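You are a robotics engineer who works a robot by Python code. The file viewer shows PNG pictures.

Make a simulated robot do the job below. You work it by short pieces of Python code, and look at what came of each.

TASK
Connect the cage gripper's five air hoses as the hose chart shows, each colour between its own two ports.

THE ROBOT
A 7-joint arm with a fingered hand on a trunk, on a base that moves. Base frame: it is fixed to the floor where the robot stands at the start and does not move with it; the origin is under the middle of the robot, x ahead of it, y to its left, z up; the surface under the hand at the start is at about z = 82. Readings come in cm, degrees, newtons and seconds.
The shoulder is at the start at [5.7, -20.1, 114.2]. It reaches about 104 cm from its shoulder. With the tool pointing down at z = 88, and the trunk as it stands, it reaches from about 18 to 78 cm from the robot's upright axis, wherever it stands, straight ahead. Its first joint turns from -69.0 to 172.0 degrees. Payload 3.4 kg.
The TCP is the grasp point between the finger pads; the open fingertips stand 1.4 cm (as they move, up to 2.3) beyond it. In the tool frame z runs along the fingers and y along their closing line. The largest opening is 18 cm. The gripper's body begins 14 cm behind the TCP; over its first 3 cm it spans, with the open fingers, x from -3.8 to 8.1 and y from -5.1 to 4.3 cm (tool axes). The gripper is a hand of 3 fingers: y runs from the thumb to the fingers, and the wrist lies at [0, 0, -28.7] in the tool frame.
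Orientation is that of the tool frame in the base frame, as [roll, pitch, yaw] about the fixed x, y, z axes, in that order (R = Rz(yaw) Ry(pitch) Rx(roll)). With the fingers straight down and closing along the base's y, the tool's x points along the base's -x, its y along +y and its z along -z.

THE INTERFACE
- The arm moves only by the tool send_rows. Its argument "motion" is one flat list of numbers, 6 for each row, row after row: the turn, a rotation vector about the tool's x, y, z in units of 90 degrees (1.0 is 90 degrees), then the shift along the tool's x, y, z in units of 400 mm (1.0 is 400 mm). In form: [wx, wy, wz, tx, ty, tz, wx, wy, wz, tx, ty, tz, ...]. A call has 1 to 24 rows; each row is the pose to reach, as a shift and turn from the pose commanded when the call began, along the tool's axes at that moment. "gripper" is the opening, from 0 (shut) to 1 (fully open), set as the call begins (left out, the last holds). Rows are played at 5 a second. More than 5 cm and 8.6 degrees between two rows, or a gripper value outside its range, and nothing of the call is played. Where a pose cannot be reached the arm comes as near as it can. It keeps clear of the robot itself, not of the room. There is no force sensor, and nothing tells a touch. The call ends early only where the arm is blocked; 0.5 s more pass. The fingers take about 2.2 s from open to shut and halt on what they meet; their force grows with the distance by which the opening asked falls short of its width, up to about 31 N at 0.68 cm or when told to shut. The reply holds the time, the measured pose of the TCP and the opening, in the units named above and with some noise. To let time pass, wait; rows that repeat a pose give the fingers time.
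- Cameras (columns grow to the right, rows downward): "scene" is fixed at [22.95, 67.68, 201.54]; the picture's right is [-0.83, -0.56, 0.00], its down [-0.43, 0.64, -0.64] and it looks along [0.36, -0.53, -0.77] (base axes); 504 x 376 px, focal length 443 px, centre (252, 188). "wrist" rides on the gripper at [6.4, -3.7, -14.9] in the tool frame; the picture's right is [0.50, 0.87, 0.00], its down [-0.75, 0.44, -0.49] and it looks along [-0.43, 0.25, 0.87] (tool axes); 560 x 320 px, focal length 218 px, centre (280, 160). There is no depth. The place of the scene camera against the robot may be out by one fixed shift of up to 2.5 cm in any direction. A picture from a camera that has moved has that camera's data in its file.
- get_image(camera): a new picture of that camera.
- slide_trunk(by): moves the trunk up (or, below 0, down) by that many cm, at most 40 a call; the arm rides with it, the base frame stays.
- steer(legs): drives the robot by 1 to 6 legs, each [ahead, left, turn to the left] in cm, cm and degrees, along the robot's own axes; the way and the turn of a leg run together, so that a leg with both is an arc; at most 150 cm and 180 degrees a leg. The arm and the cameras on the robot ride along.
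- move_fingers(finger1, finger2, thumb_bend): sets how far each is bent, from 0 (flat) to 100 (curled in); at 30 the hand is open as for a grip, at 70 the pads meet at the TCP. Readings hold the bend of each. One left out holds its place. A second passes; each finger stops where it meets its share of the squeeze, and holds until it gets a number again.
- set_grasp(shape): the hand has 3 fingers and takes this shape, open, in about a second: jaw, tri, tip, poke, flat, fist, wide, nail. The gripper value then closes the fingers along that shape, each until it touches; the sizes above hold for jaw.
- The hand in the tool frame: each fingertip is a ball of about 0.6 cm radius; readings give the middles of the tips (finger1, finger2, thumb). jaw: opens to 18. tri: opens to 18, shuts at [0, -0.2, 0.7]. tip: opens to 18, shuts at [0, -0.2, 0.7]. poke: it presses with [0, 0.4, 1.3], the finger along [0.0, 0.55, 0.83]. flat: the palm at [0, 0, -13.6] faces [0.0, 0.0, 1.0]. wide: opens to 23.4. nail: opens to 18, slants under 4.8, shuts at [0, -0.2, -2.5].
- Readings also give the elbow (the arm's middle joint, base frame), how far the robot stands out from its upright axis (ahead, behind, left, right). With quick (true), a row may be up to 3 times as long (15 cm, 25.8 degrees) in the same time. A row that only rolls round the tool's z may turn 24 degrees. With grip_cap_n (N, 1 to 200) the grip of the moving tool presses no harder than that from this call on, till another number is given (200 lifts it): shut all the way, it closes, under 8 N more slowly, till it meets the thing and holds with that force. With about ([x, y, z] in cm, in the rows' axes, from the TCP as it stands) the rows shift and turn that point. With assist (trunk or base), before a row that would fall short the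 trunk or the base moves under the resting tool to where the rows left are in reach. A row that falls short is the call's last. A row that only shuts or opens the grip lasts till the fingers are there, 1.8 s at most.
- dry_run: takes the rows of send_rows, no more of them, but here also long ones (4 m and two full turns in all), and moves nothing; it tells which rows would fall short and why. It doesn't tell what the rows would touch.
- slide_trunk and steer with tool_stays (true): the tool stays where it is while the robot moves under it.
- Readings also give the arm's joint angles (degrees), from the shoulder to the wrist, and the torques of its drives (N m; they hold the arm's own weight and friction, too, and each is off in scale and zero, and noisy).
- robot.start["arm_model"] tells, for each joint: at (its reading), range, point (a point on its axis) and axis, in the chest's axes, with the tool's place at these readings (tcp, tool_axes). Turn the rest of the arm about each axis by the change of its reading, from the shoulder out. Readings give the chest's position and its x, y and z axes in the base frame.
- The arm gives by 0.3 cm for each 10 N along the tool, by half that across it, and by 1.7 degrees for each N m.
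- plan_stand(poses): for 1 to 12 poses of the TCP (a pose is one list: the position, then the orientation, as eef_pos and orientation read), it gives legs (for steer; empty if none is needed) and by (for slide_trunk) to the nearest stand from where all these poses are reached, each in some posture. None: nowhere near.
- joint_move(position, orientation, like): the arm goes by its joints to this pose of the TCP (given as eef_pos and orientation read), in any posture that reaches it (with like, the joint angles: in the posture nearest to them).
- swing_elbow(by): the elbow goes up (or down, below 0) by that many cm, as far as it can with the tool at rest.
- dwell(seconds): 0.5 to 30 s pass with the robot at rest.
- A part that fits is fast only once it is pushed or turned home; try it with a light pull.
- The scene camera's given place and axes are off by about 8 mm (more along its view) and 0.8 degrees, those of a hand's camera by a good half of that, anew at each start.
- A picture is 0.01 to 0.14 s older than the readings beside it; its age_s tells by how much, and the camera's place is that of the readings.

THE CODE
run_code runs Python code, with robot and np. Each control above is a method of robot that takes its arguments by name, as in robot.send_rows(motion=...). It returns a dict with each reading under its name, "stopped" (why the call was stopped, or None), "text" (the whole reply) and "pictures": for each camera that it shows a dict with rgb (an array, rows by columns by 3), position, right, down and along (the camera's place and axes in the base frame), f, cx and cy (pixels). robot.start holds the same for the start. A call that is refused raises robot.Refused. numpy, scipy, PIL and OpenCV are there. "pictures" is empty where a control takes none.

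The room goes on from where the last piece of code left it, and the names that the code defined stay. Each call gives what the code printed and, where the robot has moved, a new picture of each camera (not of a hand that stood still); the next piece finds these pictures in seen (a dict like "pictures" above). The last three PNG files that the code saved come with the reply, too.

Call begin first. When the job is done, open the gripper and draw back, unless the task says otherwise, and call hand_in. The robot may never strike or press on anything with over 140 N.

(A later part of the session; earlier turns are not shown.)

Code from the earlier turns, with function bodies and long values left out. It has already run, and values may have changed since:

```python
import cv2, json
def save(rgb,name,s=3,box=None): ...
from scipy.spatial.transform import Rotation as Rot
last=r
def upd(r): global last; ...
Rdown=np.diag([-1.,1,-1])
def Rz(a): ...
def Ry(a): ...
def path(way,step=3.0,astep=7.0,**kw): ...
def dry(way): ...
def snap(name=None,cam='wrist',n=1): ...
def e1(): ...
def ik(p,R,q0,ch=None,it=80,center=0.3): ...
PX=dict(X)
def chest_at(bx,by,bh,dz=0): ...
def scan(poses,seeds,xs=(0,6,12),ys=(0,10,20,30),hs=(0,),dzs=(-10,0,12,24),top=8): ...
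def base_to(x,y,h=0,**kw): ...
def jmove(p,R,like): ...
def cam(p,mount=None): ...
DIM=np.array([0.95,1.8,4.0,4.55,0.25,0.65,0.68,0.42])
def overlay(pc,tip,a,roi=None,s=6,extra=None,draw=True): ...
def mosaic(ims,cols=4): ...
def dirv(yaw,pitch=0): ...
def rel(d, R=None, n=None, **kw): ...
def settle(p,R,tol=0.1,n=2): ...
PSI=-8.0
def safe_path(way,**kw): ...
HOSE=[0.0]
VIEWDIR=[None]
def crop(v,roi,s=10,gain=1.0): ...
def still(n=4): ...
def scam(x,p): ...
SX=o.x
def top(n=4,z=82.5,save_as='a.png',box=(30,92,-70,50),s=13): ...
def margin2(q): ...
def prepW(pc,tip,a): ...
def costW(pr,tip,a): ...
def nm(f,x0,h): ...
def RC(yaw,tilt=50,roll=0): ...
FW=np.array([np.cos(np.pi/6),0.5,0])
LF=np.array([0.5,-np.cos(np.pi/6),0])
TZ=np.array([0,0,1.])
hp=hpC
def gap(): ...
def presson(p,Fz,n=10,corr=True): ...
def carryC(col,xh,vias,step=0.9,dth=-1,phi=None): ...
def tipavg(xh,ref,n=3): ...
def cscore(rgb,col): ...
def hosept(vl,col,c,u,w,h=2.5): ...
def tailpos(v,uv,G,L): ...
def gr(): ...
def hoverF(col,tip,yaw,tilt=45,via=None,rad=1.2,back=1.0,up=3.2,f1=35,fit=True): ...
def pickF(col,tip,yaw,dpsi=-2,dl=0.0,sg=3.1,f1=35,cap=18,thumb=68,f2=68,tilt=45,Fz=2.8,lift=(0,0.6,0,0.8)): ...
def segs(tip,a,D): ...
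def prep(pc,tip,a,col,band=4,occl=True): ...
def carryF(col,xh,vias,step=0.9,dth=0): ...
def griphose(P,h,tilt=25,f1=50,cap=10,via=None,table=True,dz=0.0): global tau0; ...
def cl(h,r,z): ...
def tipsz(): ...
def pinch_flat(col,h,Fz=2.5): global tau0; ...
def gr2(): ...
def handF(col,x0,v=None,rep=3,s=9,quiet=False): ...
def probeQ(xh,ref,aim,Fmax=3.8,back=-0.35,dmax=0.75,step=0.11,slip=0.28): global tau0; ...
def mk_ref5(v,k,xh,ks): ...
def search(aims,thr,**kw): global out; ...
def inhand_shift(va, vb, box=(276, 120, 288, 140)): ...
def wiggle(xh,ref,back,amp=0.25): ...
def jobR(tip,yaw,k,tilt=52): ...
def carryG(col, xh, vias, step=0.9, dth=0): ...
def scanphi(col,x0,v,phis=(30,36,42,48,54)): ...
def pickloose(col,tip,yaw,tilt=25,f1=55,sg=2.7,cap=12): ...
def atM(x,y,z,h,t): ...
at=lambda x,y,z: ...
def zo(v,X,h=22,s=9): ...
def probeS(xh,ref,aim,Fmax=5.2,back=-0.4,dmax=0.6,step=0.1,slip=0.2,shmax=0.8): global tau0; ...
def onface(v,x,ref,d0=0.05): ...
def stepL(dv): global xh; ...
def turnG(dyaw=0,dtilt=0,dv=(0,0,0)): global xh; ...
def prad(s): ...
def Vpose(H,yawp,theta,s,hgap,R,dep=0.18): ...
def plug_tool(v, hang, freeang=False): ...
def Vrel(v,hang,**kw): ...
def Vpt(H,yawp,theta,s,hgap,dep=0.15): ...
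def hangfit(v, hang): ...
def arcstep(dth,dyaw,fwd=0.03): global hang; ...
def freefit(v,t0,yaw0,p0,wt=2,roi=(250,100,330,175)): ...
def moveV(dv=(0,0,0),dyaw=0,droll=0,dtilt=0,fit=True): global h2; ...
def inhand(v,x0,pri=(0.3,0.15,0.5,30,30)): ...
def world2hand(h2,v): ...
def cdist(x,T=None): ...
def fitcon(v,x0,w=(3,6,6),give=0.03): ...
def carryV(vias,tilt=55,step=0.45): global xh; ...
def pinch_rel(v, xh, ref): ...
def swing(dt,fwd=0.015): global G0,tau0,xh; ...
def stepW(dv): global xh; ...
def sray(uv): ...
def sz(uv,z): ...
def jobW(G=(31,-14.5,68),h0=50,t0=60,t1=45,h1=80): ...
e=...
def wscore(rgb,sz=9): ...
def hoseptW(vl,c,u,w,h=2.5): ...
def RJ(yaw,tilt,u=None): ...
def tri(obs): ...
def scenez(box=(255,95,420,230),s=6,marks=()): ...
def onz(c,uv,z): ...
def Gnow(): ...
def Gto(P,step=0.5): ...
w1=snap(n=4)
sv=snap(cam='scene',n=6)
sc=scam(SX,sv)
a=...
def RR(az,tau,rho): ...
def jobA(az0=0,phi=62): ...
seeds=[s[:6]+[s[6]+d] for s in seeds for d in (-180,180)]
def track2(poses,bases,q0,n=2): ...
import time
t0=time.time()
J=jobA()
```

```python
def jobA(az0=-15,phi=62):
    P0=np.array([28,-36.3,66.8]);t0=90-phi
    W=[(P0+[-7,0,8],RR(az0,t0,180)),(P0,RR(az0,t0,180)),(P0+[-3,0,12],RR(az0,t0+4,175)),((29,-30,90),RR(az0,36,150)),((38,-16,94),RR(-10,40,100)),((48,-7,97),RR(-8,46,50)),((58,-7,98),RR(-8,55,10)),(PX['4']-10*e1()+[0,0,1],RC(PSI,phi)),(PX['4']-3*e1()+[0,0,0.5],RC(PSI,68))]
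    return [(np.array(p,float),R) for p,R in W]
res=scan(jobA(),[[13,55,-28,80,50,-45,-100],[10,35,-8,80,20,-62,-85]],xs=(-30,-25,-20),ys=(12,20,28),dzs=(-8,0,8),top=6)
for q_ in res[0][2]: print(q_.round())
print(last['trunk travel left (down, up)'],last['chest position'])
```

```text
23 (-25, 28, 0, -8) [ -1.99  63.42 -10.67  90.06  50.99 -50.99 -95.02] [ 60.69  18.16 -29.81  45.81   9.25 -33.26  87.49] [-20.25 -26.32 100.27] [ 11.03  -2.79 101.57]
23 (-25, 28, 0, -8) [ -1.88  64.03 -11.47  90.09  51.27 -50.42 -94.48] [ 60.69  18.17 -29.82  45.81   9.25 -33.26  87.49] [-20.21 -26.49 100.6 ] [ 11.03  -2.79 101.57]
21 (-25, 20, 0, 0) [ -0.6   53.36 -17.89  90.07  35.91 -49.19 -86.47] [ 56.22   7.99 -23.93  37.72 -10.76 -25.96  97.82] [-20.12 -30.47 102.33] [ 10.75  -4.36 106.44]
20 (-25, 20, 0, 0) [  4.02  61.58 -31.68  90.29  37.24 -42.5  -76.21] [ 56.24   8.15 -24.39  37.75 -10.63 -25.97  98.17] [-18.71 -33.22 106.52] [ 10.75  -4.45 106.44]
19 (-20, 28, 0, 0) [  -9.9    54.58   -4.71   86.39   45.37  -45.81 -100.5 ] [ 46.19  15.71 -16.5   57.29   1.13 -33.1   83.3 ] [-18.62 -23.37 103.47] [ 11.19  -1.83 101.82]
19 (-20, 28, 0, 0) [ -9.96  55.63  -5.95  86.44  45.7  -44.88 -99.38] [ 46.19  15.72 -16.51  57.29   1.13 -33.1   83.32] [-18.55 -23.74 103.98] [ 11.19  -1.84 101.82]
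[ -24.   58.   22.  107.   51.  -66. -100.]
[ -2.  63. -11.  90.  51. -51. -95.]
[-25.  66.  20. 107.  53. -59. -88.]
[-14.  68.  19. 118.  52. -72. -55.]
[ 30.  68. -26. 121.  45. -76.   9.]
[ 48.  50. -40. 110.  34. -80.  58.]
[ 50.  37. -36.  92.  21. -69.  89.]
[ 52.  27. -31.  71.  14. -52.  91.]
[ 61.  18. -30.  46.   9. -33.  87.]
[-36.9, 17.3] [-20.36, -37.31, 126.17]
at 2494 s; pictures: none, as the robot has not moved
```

```python
upd(robot.send_rows(motion=[0]*6,gripper=0.3))
safe_path([(np.array([21,-46,88.]),RJ(55,48)),(np.array([22,-50,100.]),RJ(55,48))],step=2)
base_to(-23,22);print(last['stopped'],last['robot x, y, heading'],last['eef_pos'])
base_to(-23,22) if abs(last['robot x, y, heading'][1]-22)>2.5 else None;print(last['robot x, y, heading'])
RG=RR(-15,28,180)
q_,e=ik(np.array([20,-38,96.]),RR(-15,38,180),np.array([-14,68,19,118,52,-72,-85.]),chest_at(*last['robot x, y, heading']),it=80);print(q_,e,margin2(q_))
```

```text
would fall short: row 2 (row 2: joint 3, 4 at its end (1 is at the shoulder); short by 7.5 cm and 0.0 degrees; another posture of the arm reaches the last pose; with assist the robot looks for a place from which the rows are in reach)
fingertips at the last pose, as now bent (base frame): [[24.9, -49.0, 101.8], [22.8, -52.1, 97.5], [19.8, -47.7, 99.6]]
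Traceback (most recent call last):
  File "code385", line 2, in <module>
    safe_path([(np.array([21,-46,88.]),RJ(55,48)),(np.array([22,-50,100.]),RJ(55,48))],step=2)
    ~~~~~~~~~^^^^^^^^^^^^^^^^^^^^^^^^^^^^^^^^^^^^^^^^^^^^^^^^^^^^^^^^^^^^^^^^^^^^^^^^^^^^^^^^^
  File "code34", line 4, in safe_path
    if not t.startswith('every'): print(t); raise RuntimeError('not in reach')
                                            ^^^^^^^^^^^^^^^^^^^^^^^^^^^^^^^^^^
RuntimeError: not in reach
at 2496 s; pictures: scene, wrist
```

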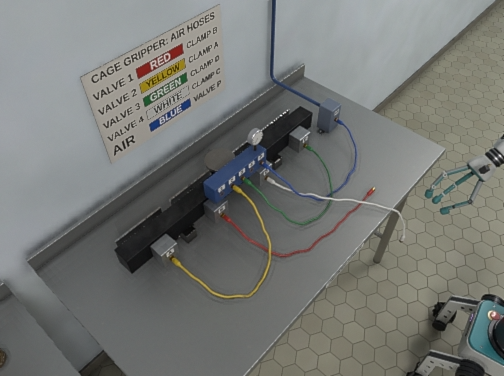

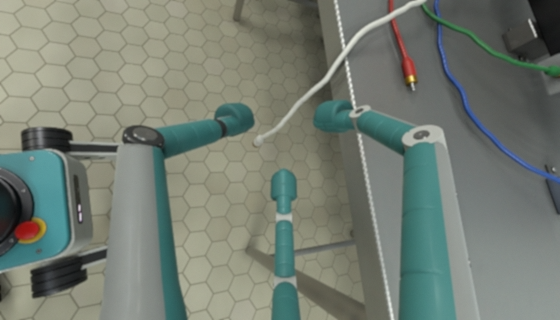

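```python
safe_path([(np.array([27,-44,91.]),RJ(58,47)),(np.array([33,-44,98.]),RJ(60,45))],step=2)
base_to(-23,22);print(last['stopped'],last['robot x, y, heading'],last['eef_pos'])
base_to(-23,22) if abs(last['robot x, y, heading'][1]-22)>2.5 else None;print(last['robot x, y, heading'])
RG=RR(-15,28,180)
q_,e=ik(np.array([24,-38,95.]),RR(-15,38,180),np.array([-14,68,19,118,52,-72,-85.]),chest_at(*last['robot x, y, heading']),it=80);print(q_,e,margin2(q_))
```

```text
None [-23.13, 20.94, 1.5] [31.62, 13.83, 98.06]
[-23.13, 20.94, 1.5]
[-26.2   50.22  36.97 126.01  46.55 -76.45 -96.14] 7.507842008524007e-14 17.990657006637164
at 2503 s; pictures: scene, wrist
```

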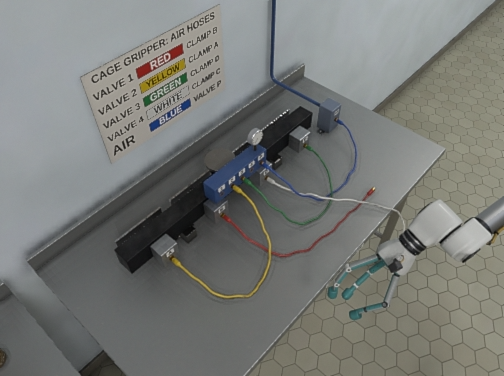

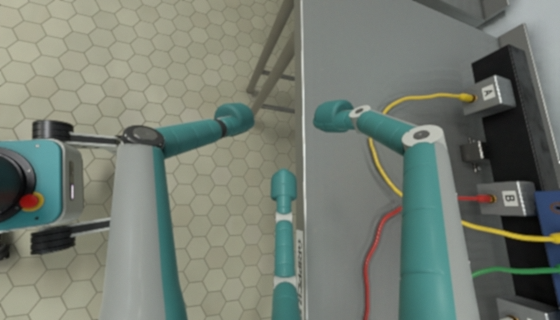

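```python
jmove(np.array([24,-38,95.]),RR(-15,38,180),q_);print(last['stopped'],last['joint angles'])
P0=np.array([28,-36.3,66.8]);col='white'
way=[(np.array([22,-38,84.]),RR(-15,34,180)),(P0+[-5,0,8],RG)]
print(dry(way+[(P0,RG)]))
safe_path(way,step=2,astep=4);print(last['joint angles']);wa=snap(n=4)
```

```text
None [-27.7, 51.4, 37.3, 127.0, 46.3, -76.0, -94.3]
every row is in reach
fingertips at the last pose, as now bent (base frame): [[25.4, -35.7, 64.7], [30.5, -33.9, 66.9], [29.0, -39.5, 66.9]]
[-21.9, 45.9, 14.8, 110.2, 36.8, -65.1, -96.6]
at 2514 s; pictures: scene, wrist
```

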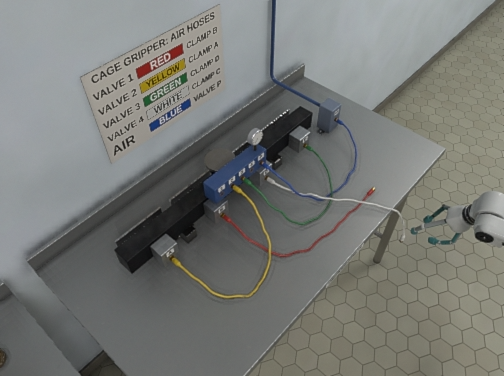

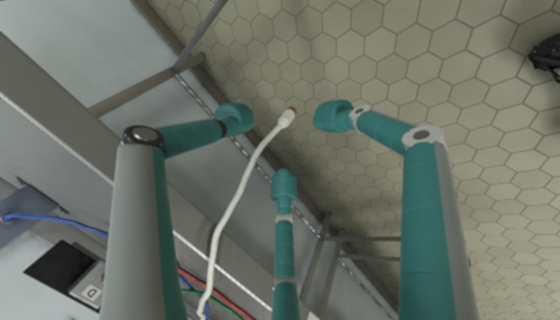

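```python
VW=[]
for dp,R in [((-6,0,3),RR(0,50,180)),((-5,-3,3.5),RR(15,36,175)),((-3.5,0.5,4),RR(0,28,180))]:
    safe_path([(P0+dp,R)],step=1.2,astep=3);VW.append(snap(n=4));print(last['joint angles'])
def dirdown(bx,by): a=np.array([np.tan(np.radians(bx)),np.tan(np.radians(by)),-1]);return a/np.linalg.norm(a)
def fitWW(vl,x0,free=True):
    x=np.array(x0,float)   # collar centre, leans
    def ta(x,i):
        a=dirdown(x[3],x[4]);t=x[:3]+a*1.35;pc=cam(vl[i]);VIEWDIR[0]=(t-pc['position'])/np.linalg.norm(t-pc['position']);HOSE[0]=-15;return t,a
    for rep in range(3):
        prs=[prepW(cam(vl[i]),*ta(x,i)) for i in range(len(vl))]
        x,c=nm(lambda x:sum(costW(prs[i],*ta(x,i)) for i in range(len(vl)))/len(vl)+((x[3:]/25)**2).sum(),x,[.25,.25,.3,3,3])
    ims=[np.clip(overlay(cam(vl[i]),*ta(x,i),s=7)*1.2,0,255).astype(np.uint8) for i in range(len(vl))];t,a=ta(x,0);HOSE[0]=0;VIEWDIR[0]=None
    return x,t,a,c,ims
x,tW,aW,c,ims=fitWW(VW,[28,-36.3,64.8,0,0]);print(x,tW,c);save(mosaic(ims,3),'a.png',1)
```

```text
[-34.5, 41.4, 16.1, 102.0, 48.7, -23.8, -125.8]
[-31.4, 65.3, 8.4, 93.1, 82.0, -31.7, -140.5]
[-24.7, 62.2, 1.2, 102.3, 48.9, -43.8, -102.8]
[ 28.46 -36.17  63.73  -0.59  -1.24] [ 28.44 -36.2   62.38] -2.0250520334573303
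at 2525 s; pictures: scene, wrist, a.png
```

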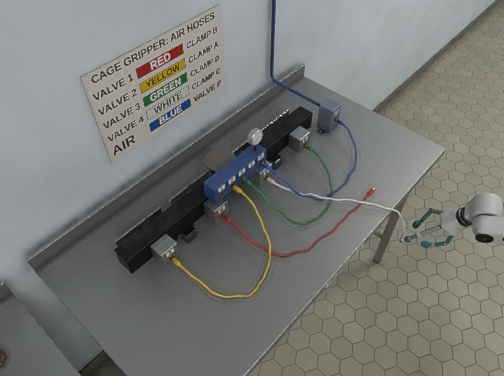

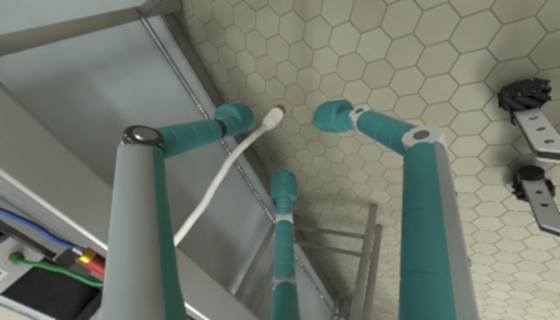

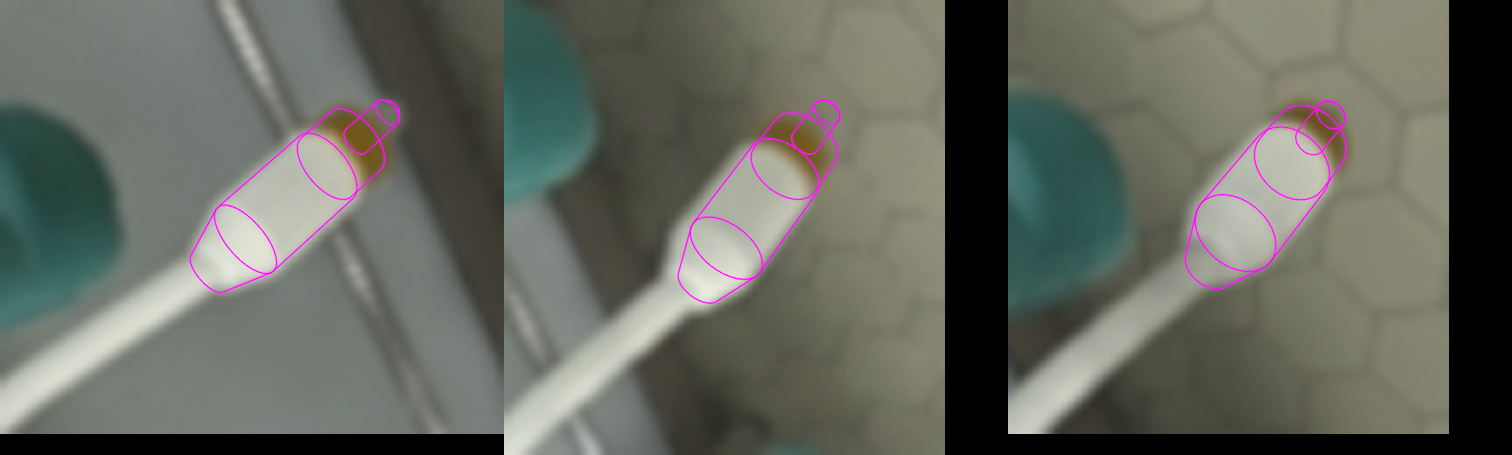

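```python
PHI=62;RG=RR(3,90-PHI,180);xT=np.array([0.1,0.0,3.3,0,PHI,-15])
def plugtoolW(v,t0,a0,wt=(0.25,0.25,0.25),wang=4,hose=-15):
    pc=cam(v);ray=t0-a0*2.5-pc['position'];ray/=np.linalg.norm(ray);b1=np.cross(a0,ray);b1/=np.linalg.norm(b1);b2=np.cross(ray,b1)
    n2=np.cross(a0,b1)
    def ta(x):
        a=a0+np.radians(x[2])*b1+np.radians(x[3])*n2;a/=np.linalg.norm(a);t=t0-a0*2.2+x[0]*b1+x[1]*b2+a*2.2
        VIEWDIR[0]=ray;HOSE[0]=hose;return t,a
    x=np.zeros(4)
    for rep in range(3):
        pr=prepW(pc,*ta(x));x,c=nm(lambda x:costW(pr,*ta(x))+0.02*((x[2:]/wang)**2).sum()+0.02*(x[:2]**2).sum(),x,[.12,.12,2,2])
    t,a=ta(x);im=np.clip(overlay(pc,t,a,(250,100,315,170),s=6)*1.2,0,255).astype(np.uint8);HOSE[0]=0;VIEWDIR[0]=None
    h2=np.r_[t,np.degrees(np.arctan2(a[1],a[0])),np.degrees(np.arcsin(a[2]))]
    return t,a,world2hand(h2,v),x,c,im
pG=tW-RG@hp(xT)[0];print(pG,RG@hp(xT)[1])
upd(robot.send_rows(motion=[0]*6,grip_cap_n=18));upd(robot.move_fingers(finger1=69.5,finger2=62,thumb_bend=62))
ims=[]
for off in (-2.5,-0.9):
    pp=pG+off*dirv(3)+[0,0,0.3 if off<-1 else 0];safe_path([(pp,RG)],step=0.6,astep=3);print(settle(pp,RG,n=2));v=snap(n=4)
    t,a,xx,x,c,im=plugtoolW(v,tW,aW);print(t-tW,xx,x,c);ims.append(im)
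print(last['fingertips'],last['joint angles']);save(mosaic(ims,3),'a.png',1)
```

```text
[ 27.5  -36.15  66.03] [-0.  0. -1.]
[-0.04  0.13  0.15]
[0.01 0.12 0.09] [ 0.01 -2.6   3.64  1.91 60.78  0.  ] [-0.12 -0.12  0.64  0.36] -2.1218696396467975
[-0.14 -0.11  0.04]
[0.1  0.01 0.1 ] [-0.11 -1.17  3.23  1.62 61.45  0.  ] [ 0.02 -0.14  0.68  0.13] -2.0915985754253663
[[0.74, 0.5, 0.7], [-2.14, 1.17, 0.74], [0.05, -2.44, 0.85]] [-12.9, 59.7, -10.0, 91.8, 52.6, -40.1, -111.9]
at 2532 s; pictures: scene, wrist, a.png
```

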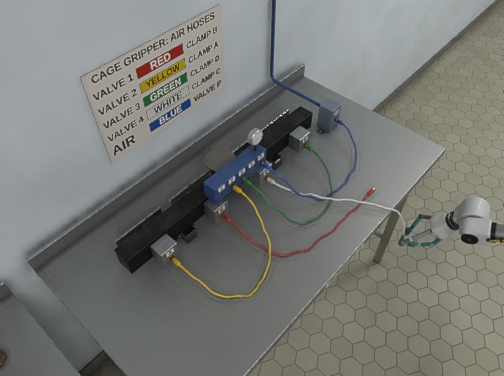

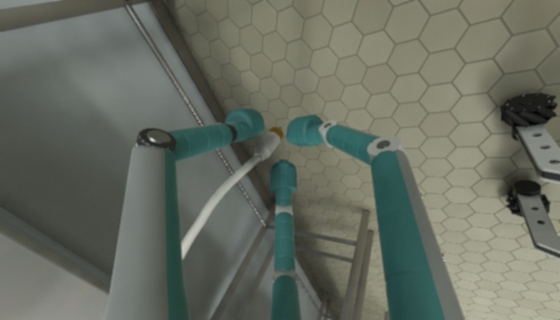

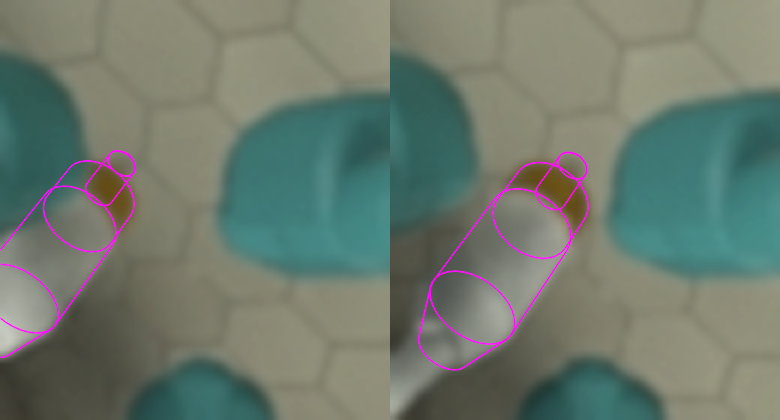

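```python
ims=[];tcur=t.copy()
upv=RG@(FW*np.sin(np.radians(PHI))-TZ*np.cos(np.radians(PHI)));lfv=RG@LF
for du in (0.55,0.3,0.2,0.15,0.15):
    dl=np.clip(0.7*(xx[0]-0.1),-0.15,0.15);ds=np.clip(0.6*(xx[2]-3.3),-0.1,0.1)
    rel(-du*upv+dl*lfv+ds*aW,step=0.15);upd(robot.dwell(seconds=0.5));v=snap(n=4)
    t,a,xx,x,c,im=plugtoolW(v,tW,aW);print(t-tW,xx,x,'%.2f'%c,cdist(xx)[0]);ims.append(im)
    if xx[1]>0.0 or cdist(xx)[0][0]<0.0: break
save(mosaic(ims,5),'a.png',1)
```

```text
[0.23 0.01 0.16] [ 0.06 -0.49  3.15  1.21 62.59  0.  ] [ 0.08 -0.23  0.94 -1.13] -2.10 [0.67 0.91 0.87]
[ 0.12 -0.05  0.05] [ 0.12 -0.18  3.39  1.36 62.07  0.  ] [ 0.08 -0.08  0.81 -0.53] -2.13 [0.37 1.03 0.83]
[0.1  0.1  0.11] [ 0.03 -0.02  3.12  1.07 62.07  0.  ] [-0.05 -0.16  0.54 -0.65] -2.13 [0.2  0.94 0.95]
[0.06 0.01 0.06] [ 0.09  0.17  3.43  1.81 61.59  0.  ] [-0.01 -0.08  0.85  0.07] -2.10 [0.01 1.1  0.94]
at 2537 s; pictures: scene, wrist, a.png
```

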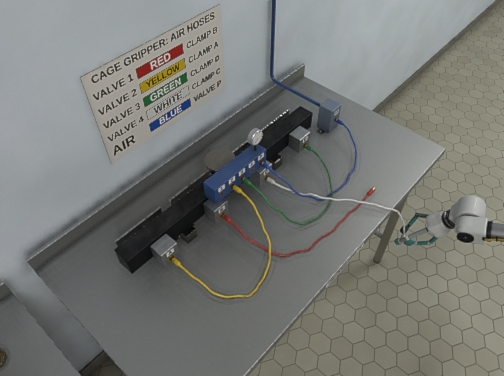

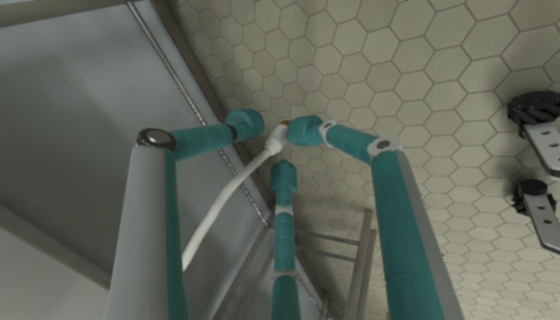

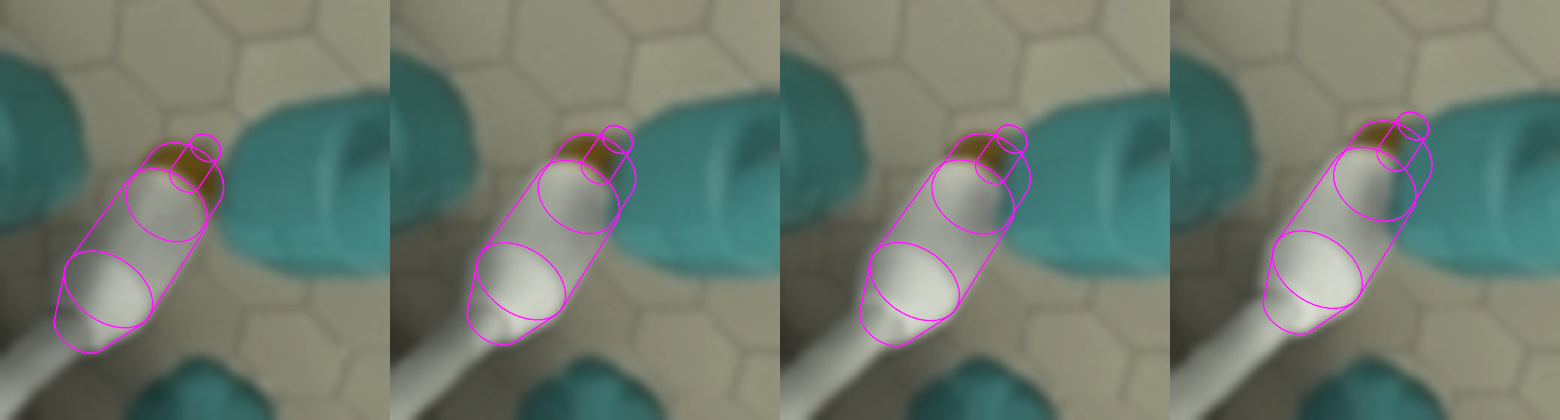

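```python
ims=[];rel(0.13*upv+0.1*aW,step=0.15);upd(robot.dwell(seconds=0.5))
for b in (None,64.5,65.8):
    if b: upd(robot.move_fingers(finger2=b,thumb_bend=b));upd(robot.dwell(seconds=0.5))
    v=snap(n=4);t,a,xx,x,c,im=plugtoolW(v,tW,aW);print(b,t-tW,xx,'%.2f'%c,cdist(xx),np.array(last['fingertips']).ravel());ims.append(im)
save(mosaic(ims,5),'a.png',1)
```

```text
None [-0.01  0.06  0.01] [ 0.02  0.14  3.42  1.21 61.75  0.  ] -2.11 (array([0.04, 1.02, 0.99]), array([2.73, 3.76, 3.53])) [ 0.74  0.5   0.7  -2.14  1.17  0.74  0.05 -2.44  0.85]
64.5 [-0.03  0.13 -0.  ] [-0.03  0.19  3.42  0.92 62.53  0.  ] -2.11 (array([-0.01,  0.52,  0.68]), array([2.75, 3.62, 3.5 ])) [ 0.74  0.5   0.7  -1.76  0.93  0.77 -0.03 -2.07  0.84]
65.8 [-0.09  0.17 -0.01] [-0.06  0.21  3.43  0.8  61.7   0.  ] -2.07 (array([-0.04,  0.35,  0.28]), array([2.74, 3.58, 3.43])) [ 0.74  0.5   0.7  -1.56  0.93  0.73  0.02 -1.6   0.8 ]
at 2543 s; pictures: scene, wrist, a.png
```

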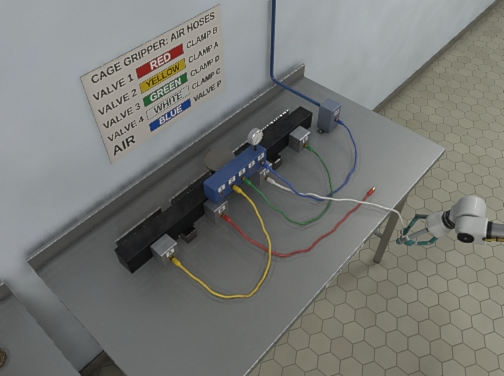

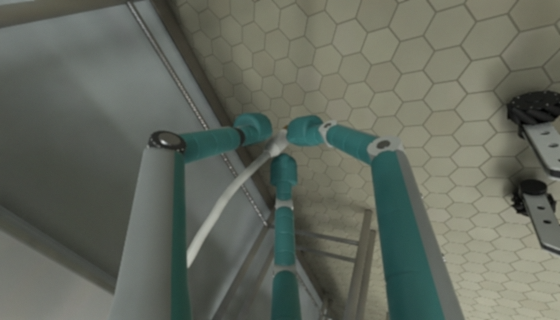

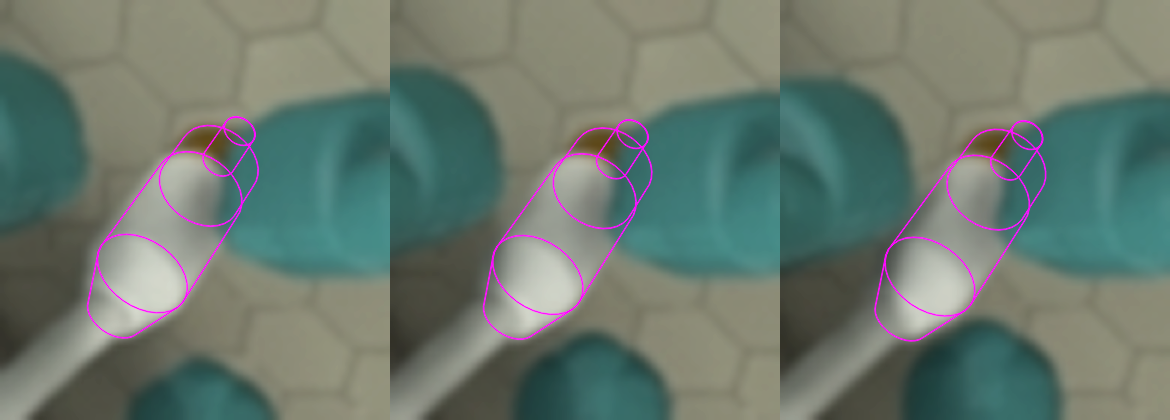

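```python
ims=[];rel(0.15*upv+0.17*aW,step=0.1);upd(robot.dwell(seconds=0.7))
v=snap(n=4);t,a,xx,x,c,im=plugtoolW(v,tW,aW);print(t-tW,xx,'%.2f'%c,cdist(xx));ims.append(im)
upd(robot.move_fingers(finger2=68,thumb_bend=68));upd(robot.dwell(seconds=0.7));print(last['bend'],last['fingertips'],gap(),still(3))
v=snap(n=5);t,a,xx,x,c,im=plugtoolW(v,tW,aW,wang=8);print(t-tW,xx,'%.2f'%c,cdist(xx));ims.append(im)
ims.append(crop(v,(250,100,315,170),6,1.2))
save(mosaic(ims,5),'a.png',1.2)
```

```text
[-0.22  0.31 -0.04] [-0.07  0.05  3.25 -1.8  60.22  0.  ] -2.01 (array([0.1 , 0.32, 0.4 ]), array([2.53, 3.33, 3.41]))
[69.0, 67.0, 67.0] [[0.74, 0.5, 0.7], [-0.96, 0.68, 0.8], [0.07, -1.14, 0.71]] 2.0931793998604133 [0.005, 0.005]
[-0.28  0.16 -0.11] [-0.17  0.18  3.33  2.54 61.11  0.  ] -1.94 (array([-0.01, -0.32, -0.03]), array([2.62, 3.24, 3.24]))
at 2548 s; pictures: scene, wrist, a.png
```

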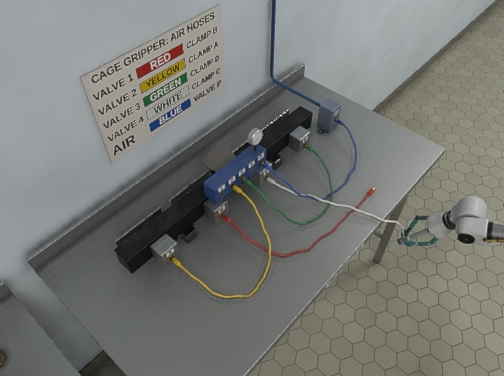

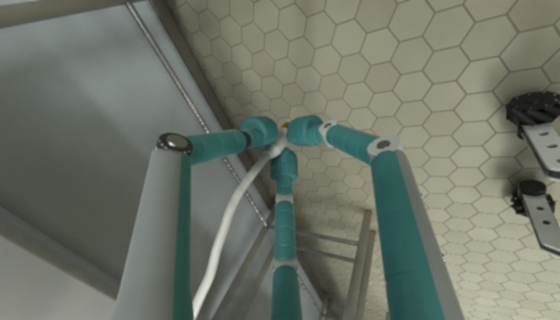

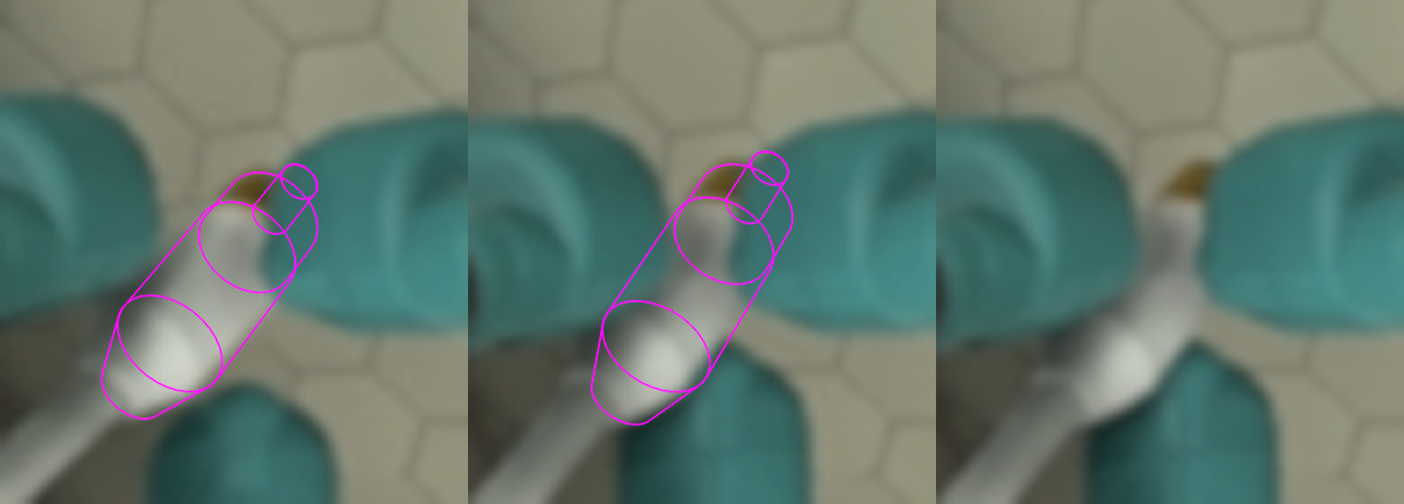

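```python
ims=[]
def carryW(way,step=0.9,astep=3.0):
    t=dry([(np.array(p,float),R) for p,R in way])
    if not t.startswith('every'): print(t);raise RuntimeError('reach')
    for p_,R_ in way:
        path([(np.array(p_,float),R_)],step=step,astep=astep);v=snap(n=3);ims.append(crop(v,(255,105,305,165),5,1.2))
        print(np.round(p_,1),np.array(last['fingertips']).ravel(),'gap %.2f'%gap(),last['joint angles'])
        if gap()<1.85: break
    save(mosaic(ims,6),'a.png',1)
carryW([((25.5,-36,72),RR(0,29,180)),((25,-35,79),RR(-3,32,172)),((27,-32,87),RR(-6,36,155))])
```

```text
[ 25.5 -36.   72. ] [ 0.74  0.5   0.7  -0.96  0.68  0.8   0.07 -1.14  0.71] gap 2.09 [-24.2, 63.6, 1.4, 102.2, 50.6, -42.9, -102.6]
[ 25 -35  79] [ 0.74  0.5   0.7  -0.96  0.68  0.8   0.07 -1.14  0.71] gap 2.09 [-33.6, 60.5, 17.2, 113.6, 47.4, -51.3, -90.2]
[ 27 -32  87] [ 0.74  0.5   0.7  -0.96  0.52  0.76  0.07 -1.14  0.71] gap 1.95 [-29.0, 56.7, 21.8, 123.5, 43.3, -62.5, -67.7]
at 2555 s; pictures: scene, wrist, a.png
```

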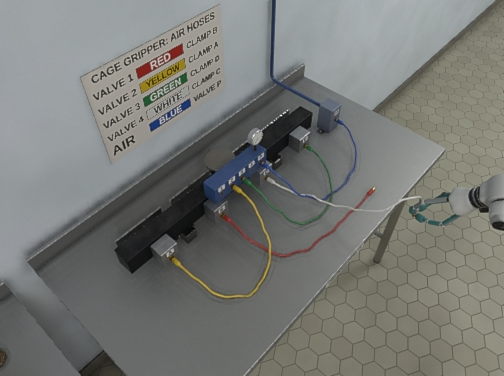

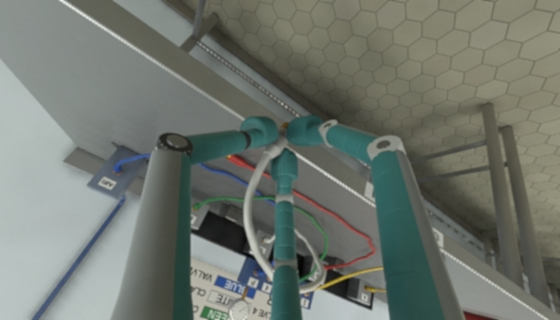

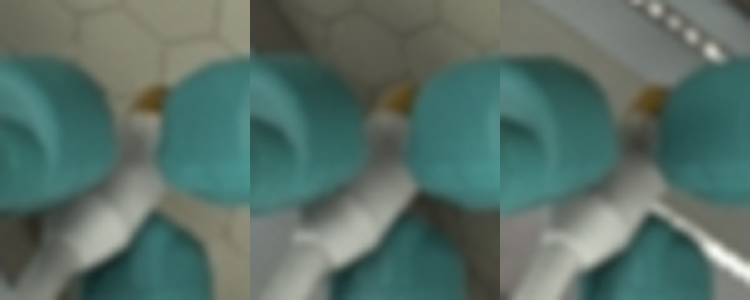

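```python
ims=[]
carryW([((31,-26,91),RR(-8,38,135)),((36,-18,94),RR(-9,40,110)),((41,-11,96),RR(-8,43,85)),((46,-7,97),RR(-8,46,60))])
save(scenez((230,150,400,260),6),'b.png',1)
```

```text
[ 31 -26  91] [ 0.74  0.5   0.7  -0.96  0.52  0.76  0.07 -1.14  0.71] gap 1.95 [-12.8, 55.0, 9.6, 127.6, 36.3, -73.2, -39.3]
[ 36 -18  94] [ 0.74  0.5   0.7  -1.16  0.57  0.8   0.07 -1.14  0.71] gap 2.11 [8.4, 44.2, -6.3, 128.2, 26.0, -87.5, -12.0]
[ 41 -11  96] [ 0.74  0.5   0.7  -1.21  0.48  0.84  0.07 -1.14  0.71] gap 2.07 [18.8, 30.3, -13.3, 123.8, 14.0, -92.8, 7.9]
[46 -7 97] [ 0.74  0.5   0.7  -0.9   0.63  0.77 -0.02 -1.13  0.64] gap 1.97 [25.2, 17.6, -13.6, 115.5, 4.2, -91.7, 25.7]
at 2568 s; pictures: scene, wrist, a.png, b.png
```

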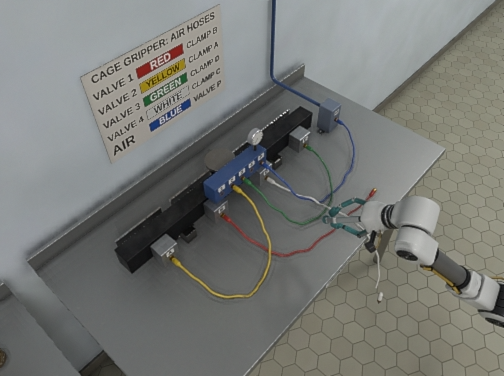

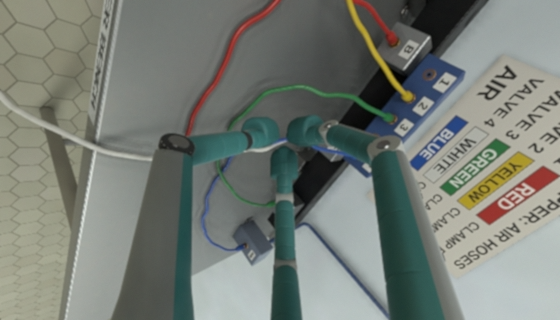

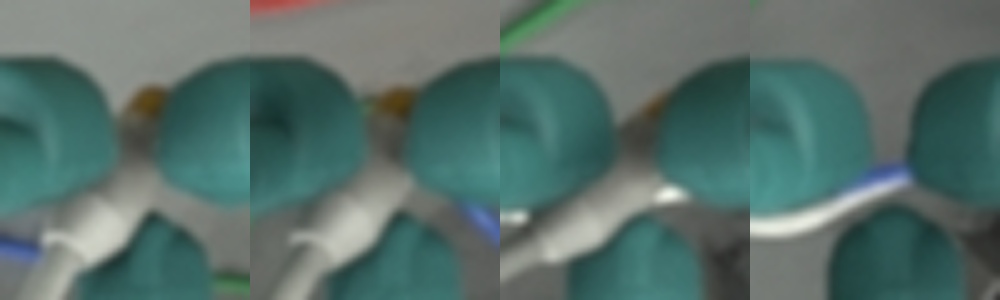

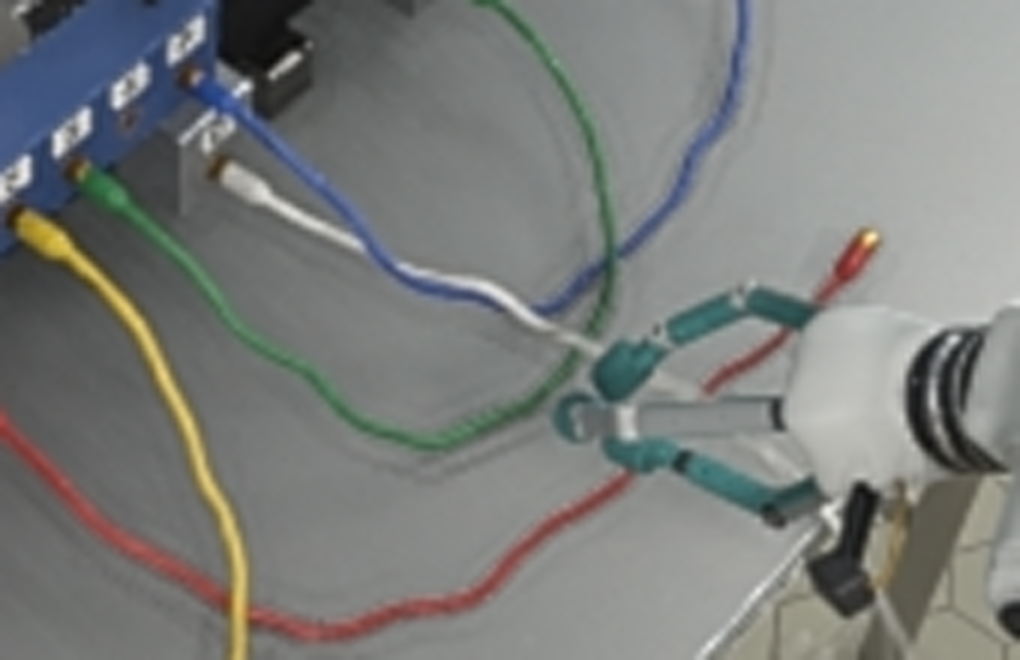

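```python
upd(robot.send_rows(motion=[0]*6,gripper=0.3))
way=[(np.array([38,-14,98.]),RR(-9,42,110)),(np.array([28,-24,95.]),RR(-8,40,160)),(np.array([23,-25,84.]),RR(-5,36,180)),(np.array([22,-23,72.]),RR(-5,36,180))]
safe_path(way,step=2,astep=5);upd(robot.dwell(seconds=1));w1=snap(n=4);sv=snap(cam='scene',n=6);print(last['joint angles'])
for z in (80,77,74,71,68,65,62,60): print(hoseptW([w1,sv],[30.5,-20,z],[1,0,0],[0,1,0],h=5))
top(box=(25,85,-65,35),s=9,save_as='b.png')
```

```text
[-30.8, 46.1, 0.0, 119.7, 16.8, -49.2, -82.8]
(array([ 31.4, -15.1,  80. ]), np.float64(1.341600871219615))
(array([ 32.7 , -18.15,  77.  ]), np.float64(1.196603854303546))
(array([ 31.55, -18.75,  74.  ]), np.float64(1.2377704484628615))
(array([ 30.75, -18.65,  71.  ]), np.float64(0.9288730173916514))
(array([ 30.15, -19.05,  68.  ]), np.float64(0.8828720221294235))
(array([ 29.55, -19.25,  65.  ]), np.float64(0.7280548226135167))
(array([ 29.25, -18.65,  62.  ]), np.float64(0.736171904783755))
(array([ 29.3, -18.2,  60. ]), np.float64(1.025889800582759))
at 2580 s; pictures: scene, wrist, b.png
```

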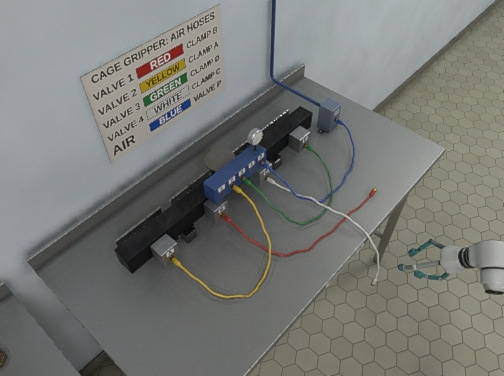

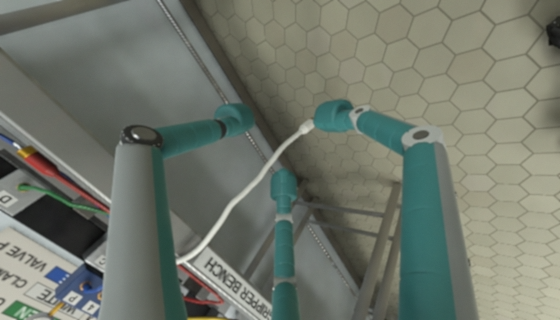

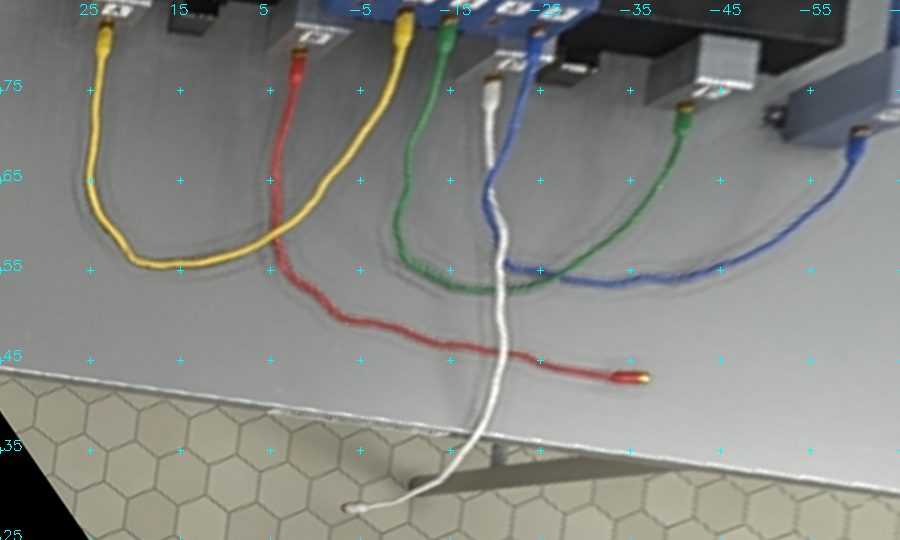

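```python
def jobB(phi=75,azm=50):
    P0=np.array([29.3,-18.5,61.2]);t0=90-phi
    W=[(P0+[-6,0,6],RR(0,t0+10,180)),(P0,RR(0,t0,180)),((26,-13,67),RR(25,24,150)),((25,-5,76),RR(azm,38,110)),((29,2,87),RR(azm+5,52,65)),((39,5,93),RR(azm,62,25)),((50,2,97),RR(azm/2,68,5)),((59,-6,97),RR(0,72,0)),(PX['4']-10*e1()+[0,0,0.7],RC(PSI,phi)),(PX['4']-3*e1()+[0,0,0.3],RC(PSI,phi))]
    return [(np.array(p,float),R) for p,R in W]
for azm in (35,50):
    print(azm);res=scan(jobB(azm=azm),[[-10,46,-20,110,17,-49,-83],[13,35,-50,90,30,-45,-90]],xs=(-34,-27,-20),ys=(-25,-10,5,20),dzs=(-8,0),top=5)
    if res:
        for q_ in res[0][2]: print(q_.round())
```

```text
35
14 (-20, -10, 0, 0) [ 19.23  24.4  -58.8   98.35  15.1  -78.86 -62.36] [ 52.22  -8.72 -42.6   36.58 -47.78 -39.45 142.86] [ -4.49 -43.44  92.13] [ 13.65 -22.12 104.04]
14 (-20, -10, 0, 0) [ 16.4   21.95 -54.33  97.9   12.77 -79.94 -66.09] [ 52.22  -8.72 -42.6   36.58 -47.78 -39.45 142.86] [ -5.85 -42.    91.12] [ 13.65 -22.12 104.04]
10 (-27, 20, 0, -8) [ 28.24  55.74 -51.9   98.07  46.96 -64.6  -82.35] [ 58.95   6.13 -17.41  38.18 -17.26 -23.12  96.53] [-11.7  -30.42  97.76] [  9.92  -3.27 100.03]
10 (-27, 20, 0, -8) [ 25.92  54.32 -48.09  97.94  45.96 -66.24 -83.91] [ 58.95   6.1  -17.32  38.18 -17.28 -23.12  96.45] [-12.12 -29.9   96.76] [  9.92  -3.25 100.03]
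10 (-20, -10, 0, -8) [ 22.42  27.05 -57.53 110.13  19.32 -89.89 -60.66] [ 55.12  -6.11 -45.19  48.64 -33.85 -48.25 130.31] [ -2.81 -45.13  85.53] [ 14.92 -23.75  97.36]
[  5.  27. -55. 116.  -3. -82. -60.]
[ 19.  24. -59.  98.  15. -79. -62.]
[ 15.  29. -61. 113.  10. -75. -50.]
[  7.  23. -56. 123.   0. -72. -22.]
[  8.  12. -52. 126.  -1. -70.  12.]
[ 17.   6. -49. 115.  -4. -61.  56.]
[ 27.   1. -49.  99. -20. -59.  95.]
[ 33.  -1. -45.  82. -34. -56. 117.]
[ 41.  -5. -43.  60. -44. -50. 132.]
[ 52.  -9. -43.  37. -48. -39. 143.]
50
18 (-27, 20, 0, -8) [ 25.92  54.32 -48.09  97.94  45.96 -66.24 -83.91] [ 58.95   6.21 -17.61  38.19 -17.22 -23.13  96.71] [-12.12 -29.9   96.76] [  9.91  -3.31 100.03]
18 (-27, 20, 0, -8) [ 28.24  55.74 -51.9   98.07  46.96 -64.6  -82.35] [ 58.95   6.25 -17.73  38.2  -17.19 -23.14  96.81] [-11.7  -30.42  97.76] [  9.91  -3.33 100.03]
14 (-20, -10, 0, 0) [ 19.23  24.4  -58.8   98.35  15.1  -78.86 -62.36] [ 52.21  -8.73 -42.58  36.58 -47.79 -39.44 142.86] [ -4.49 -43.44  92.13] [ 13.65 -22.12 104.04]
14 (-20, -10, 0, 0) [ 16.4   21.95 -54.33  97.9   12.77 -79.94 -66.09] [ 52.21  -8.73 -42.58  36.58 -47.79 -39.44 142.86] [ -5.85 -42.    91.12] [ 13.65 -22.12 104.04]
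14 (-27, 5, 0, -8) [ 34.44  45.13 -62.83 103.47  37.53 -73.1  -66.08] [ 60.8   -1.96 -29.63  33.15 -34.75 -28.68 122.5 ] [ -7.05 -40.32  94.4 ] [ 10.4  -12.21 100.88]
[  3.  65. -32. 119.  34. -60. -73.]
[ 26.  54. -48.  98.  46. -66. -84.]
[ 19.  65. -45. 115.  49. -55. -70.]
[ 17.  72. -38. 124.  68. -45. -59.]
[ 21.  67. -30. 126.  79. -45. -20.]
[ 31.  53. -29. 116.  74. -47.  22.]
[ 33.  35. -26. 109.  35. -51.  68.]
[ 37.  18. -20.  90.   2. -50.  85.]
[ 45.  10. -18.  67. -13. -38.  93.]
[ 59.   6. -18.  38. -17. -23.  97.]
at 2580 s; pictures: none, as the robot has not moved
```

```python
upd(robot.slide_trunk(by=-6,tool_stays=True));print(last['stopped'],last['joint angles'],last['eef_pos'])
J=jobB(azm=48);print(dry(J))
P0=np.array([29.3,-18.5,61.2]);VW=[]
for dp,R in [((-6,0,3),RR(0,45,180)),((-5,-3,3.5),RR(15,30,175)),((-3.5,0.5,3.5),RR(0,15,180))]:
    safe_path([(P0+dp,R)],step=1.2,astep=3);VW.append(snap(n=4));print(last['joint angles'])
x,tW,aW,c,ims=fitWW(VW,[29.3,-18.4,59.3,0,0]);print(x,tW,c);save(mosaic(ims,3),'a.png',1)
```

```text
None [-35.3, 50.1, 8.0, 129.0, 20.8, -54.1, -80.8] [21.87, -22.95, 72.12]
every row is in reach
fingertips at the last pose, as now bent (base frame): [[74.7, -10.1, 98.7], [73.0, -12.8, 93.9], [73.7, -7.2, 93.9]]
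[-30.5, 37.4, -2.6, 116.2, 4.8, -35.3, -86.1]
[-23.4, 64.7, -9.9, 115.1, 37.7, -40.0, -91.7]
[1.7, 57.8, -24.8, 114.8, 40.2, -70.8, -82.5]
[ 30.04 -18.    57.73  -1.18   5.03] [ 30.01 -17.88  56.39] -1.9851455818143073
at 2588 s; pictures: scene, wrist, a.png
```

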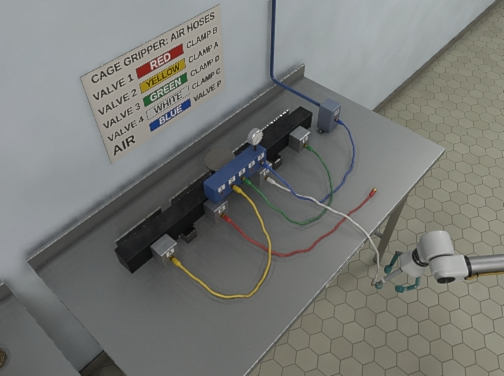

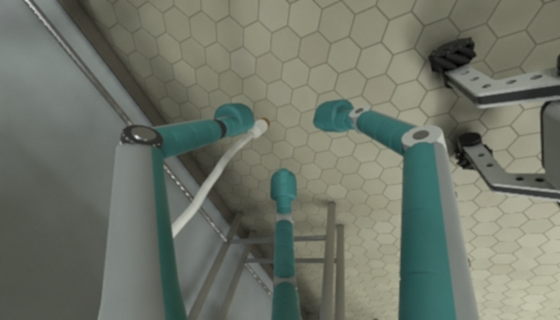

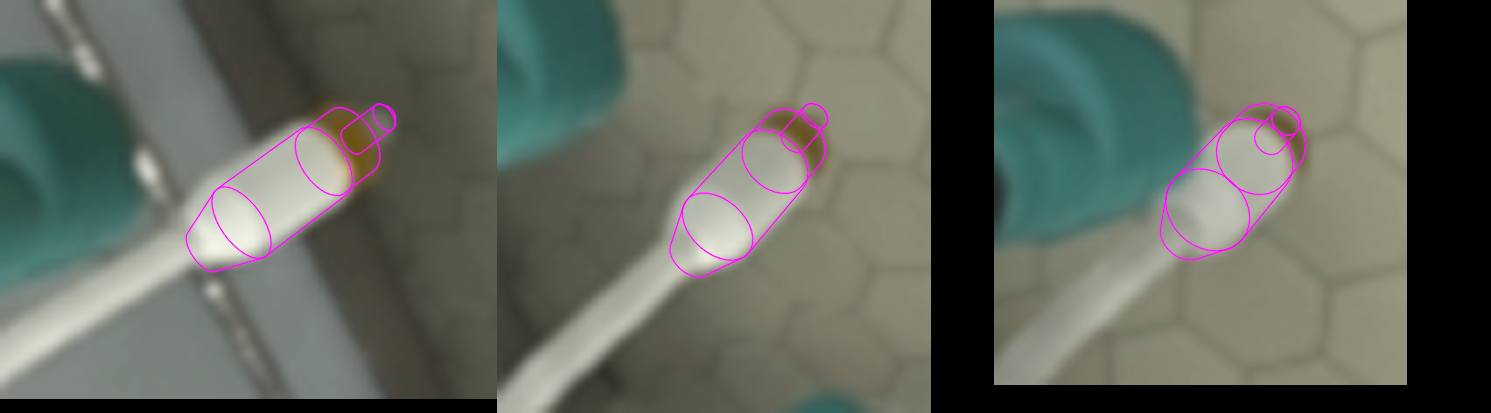

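```python
PHI=75;xT=np.array([0.0,0.6,3.27,0,PHI,-10])
def Rplug(a,upg,phi):
    up=np.array(upg,float)-a*(a@np.array(upg,float));up/=np.linalg.norm(up);l=np.cross(up,a);ph=np.radians(phi)
    Fw=a*np.cos(ph)+up*np.sin(ph);Tz=a*np.sin(ph)-up*np.cos(ph)
    return np.column_stack([Fw,l,Tz])@np.column_stack([FW,LF,TZ]).T
aW=dirdown(-1,3.5);tW=x[:3]+aW*1.35
RG=Rplug(aW,-dirv(0),PHI);print(np.linalg.det(RG),RG@hp(xT)[1],np.degrees(Rot.from_matrix(RG.T@RR(0,15,180)).magnitude()))
pG=tW-RG@hp(xT)[0]
upd(robot.send_rows(motion=[0]*6,gripper=0.2,grip_cap_n=14))
upv=RG@(FW*np.sin(np.radians(PHI))-TZ*np.cos(np.radians(PHI)));lfv=RG@LF
ims=[]
for off in (2.6,1.3,0.0):
    pp=pG+off*upv;safe_path([(pp,RG)],step=0.5,astep=3);print(settle(pp,RG,n=2));upd(robot.dwell(seconds=0.5));v=snap(n=4)
    t,a,xx,x_,c,im=plugtoolW(v,tW,aW);print(t-tW,xx,x_,'%.2f'%c,cdist(xx));ims.append(im)
print(last['fingertips'],last['joint angles']);save(mosaic(ims,3),'a.png',1.2)
```

```text
0.9999999999999996 [-0.02  0.06 -1.  ] 3.639500515738832
[-0.05 -0.03  0.  ]
[0.09 0.21 0.1 ] [-0.   -2.14  3.19 -4.82 74.77  0.  ] [ 0.01 -0.13 -3.83 -2.33] -1.91 (array([3.95, 1.38, 1.35]), array([2.41, 3.22, 3.54]))
[ 0.07  0.04 -0.05]
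[-0.    0.04 -0.04] [ 0.12 -0.53  3.29 -2.01 76.37  0.  ] [ 0.01  0.08 -1.04 -2.2 ] -1.92 (array([2.36, 1.  , 0.67]), array([2.59, 3.4 , 3.53]))
[-0.01 -0.    0.03]
[0.11 0.05 0.02] [ 0.09  0.54  3.25 -2.65 76.21  0.  ] [ 0.07 -0.02 -1.05 -2.57] -1.90 (array([1.28, 1.26, 0.98]), array([2.54, 3.34, 3.51]))
[[2.15, 1.2, 0.71], [-2.18, 1.16, 0.71], [-0.05, -2.36, 0.71]] [9.6, 52.0, -28.9, 101.9, 43.6, -67.2, -89.5]
at 2596 s; pictures: scene, wrist, a.png
```

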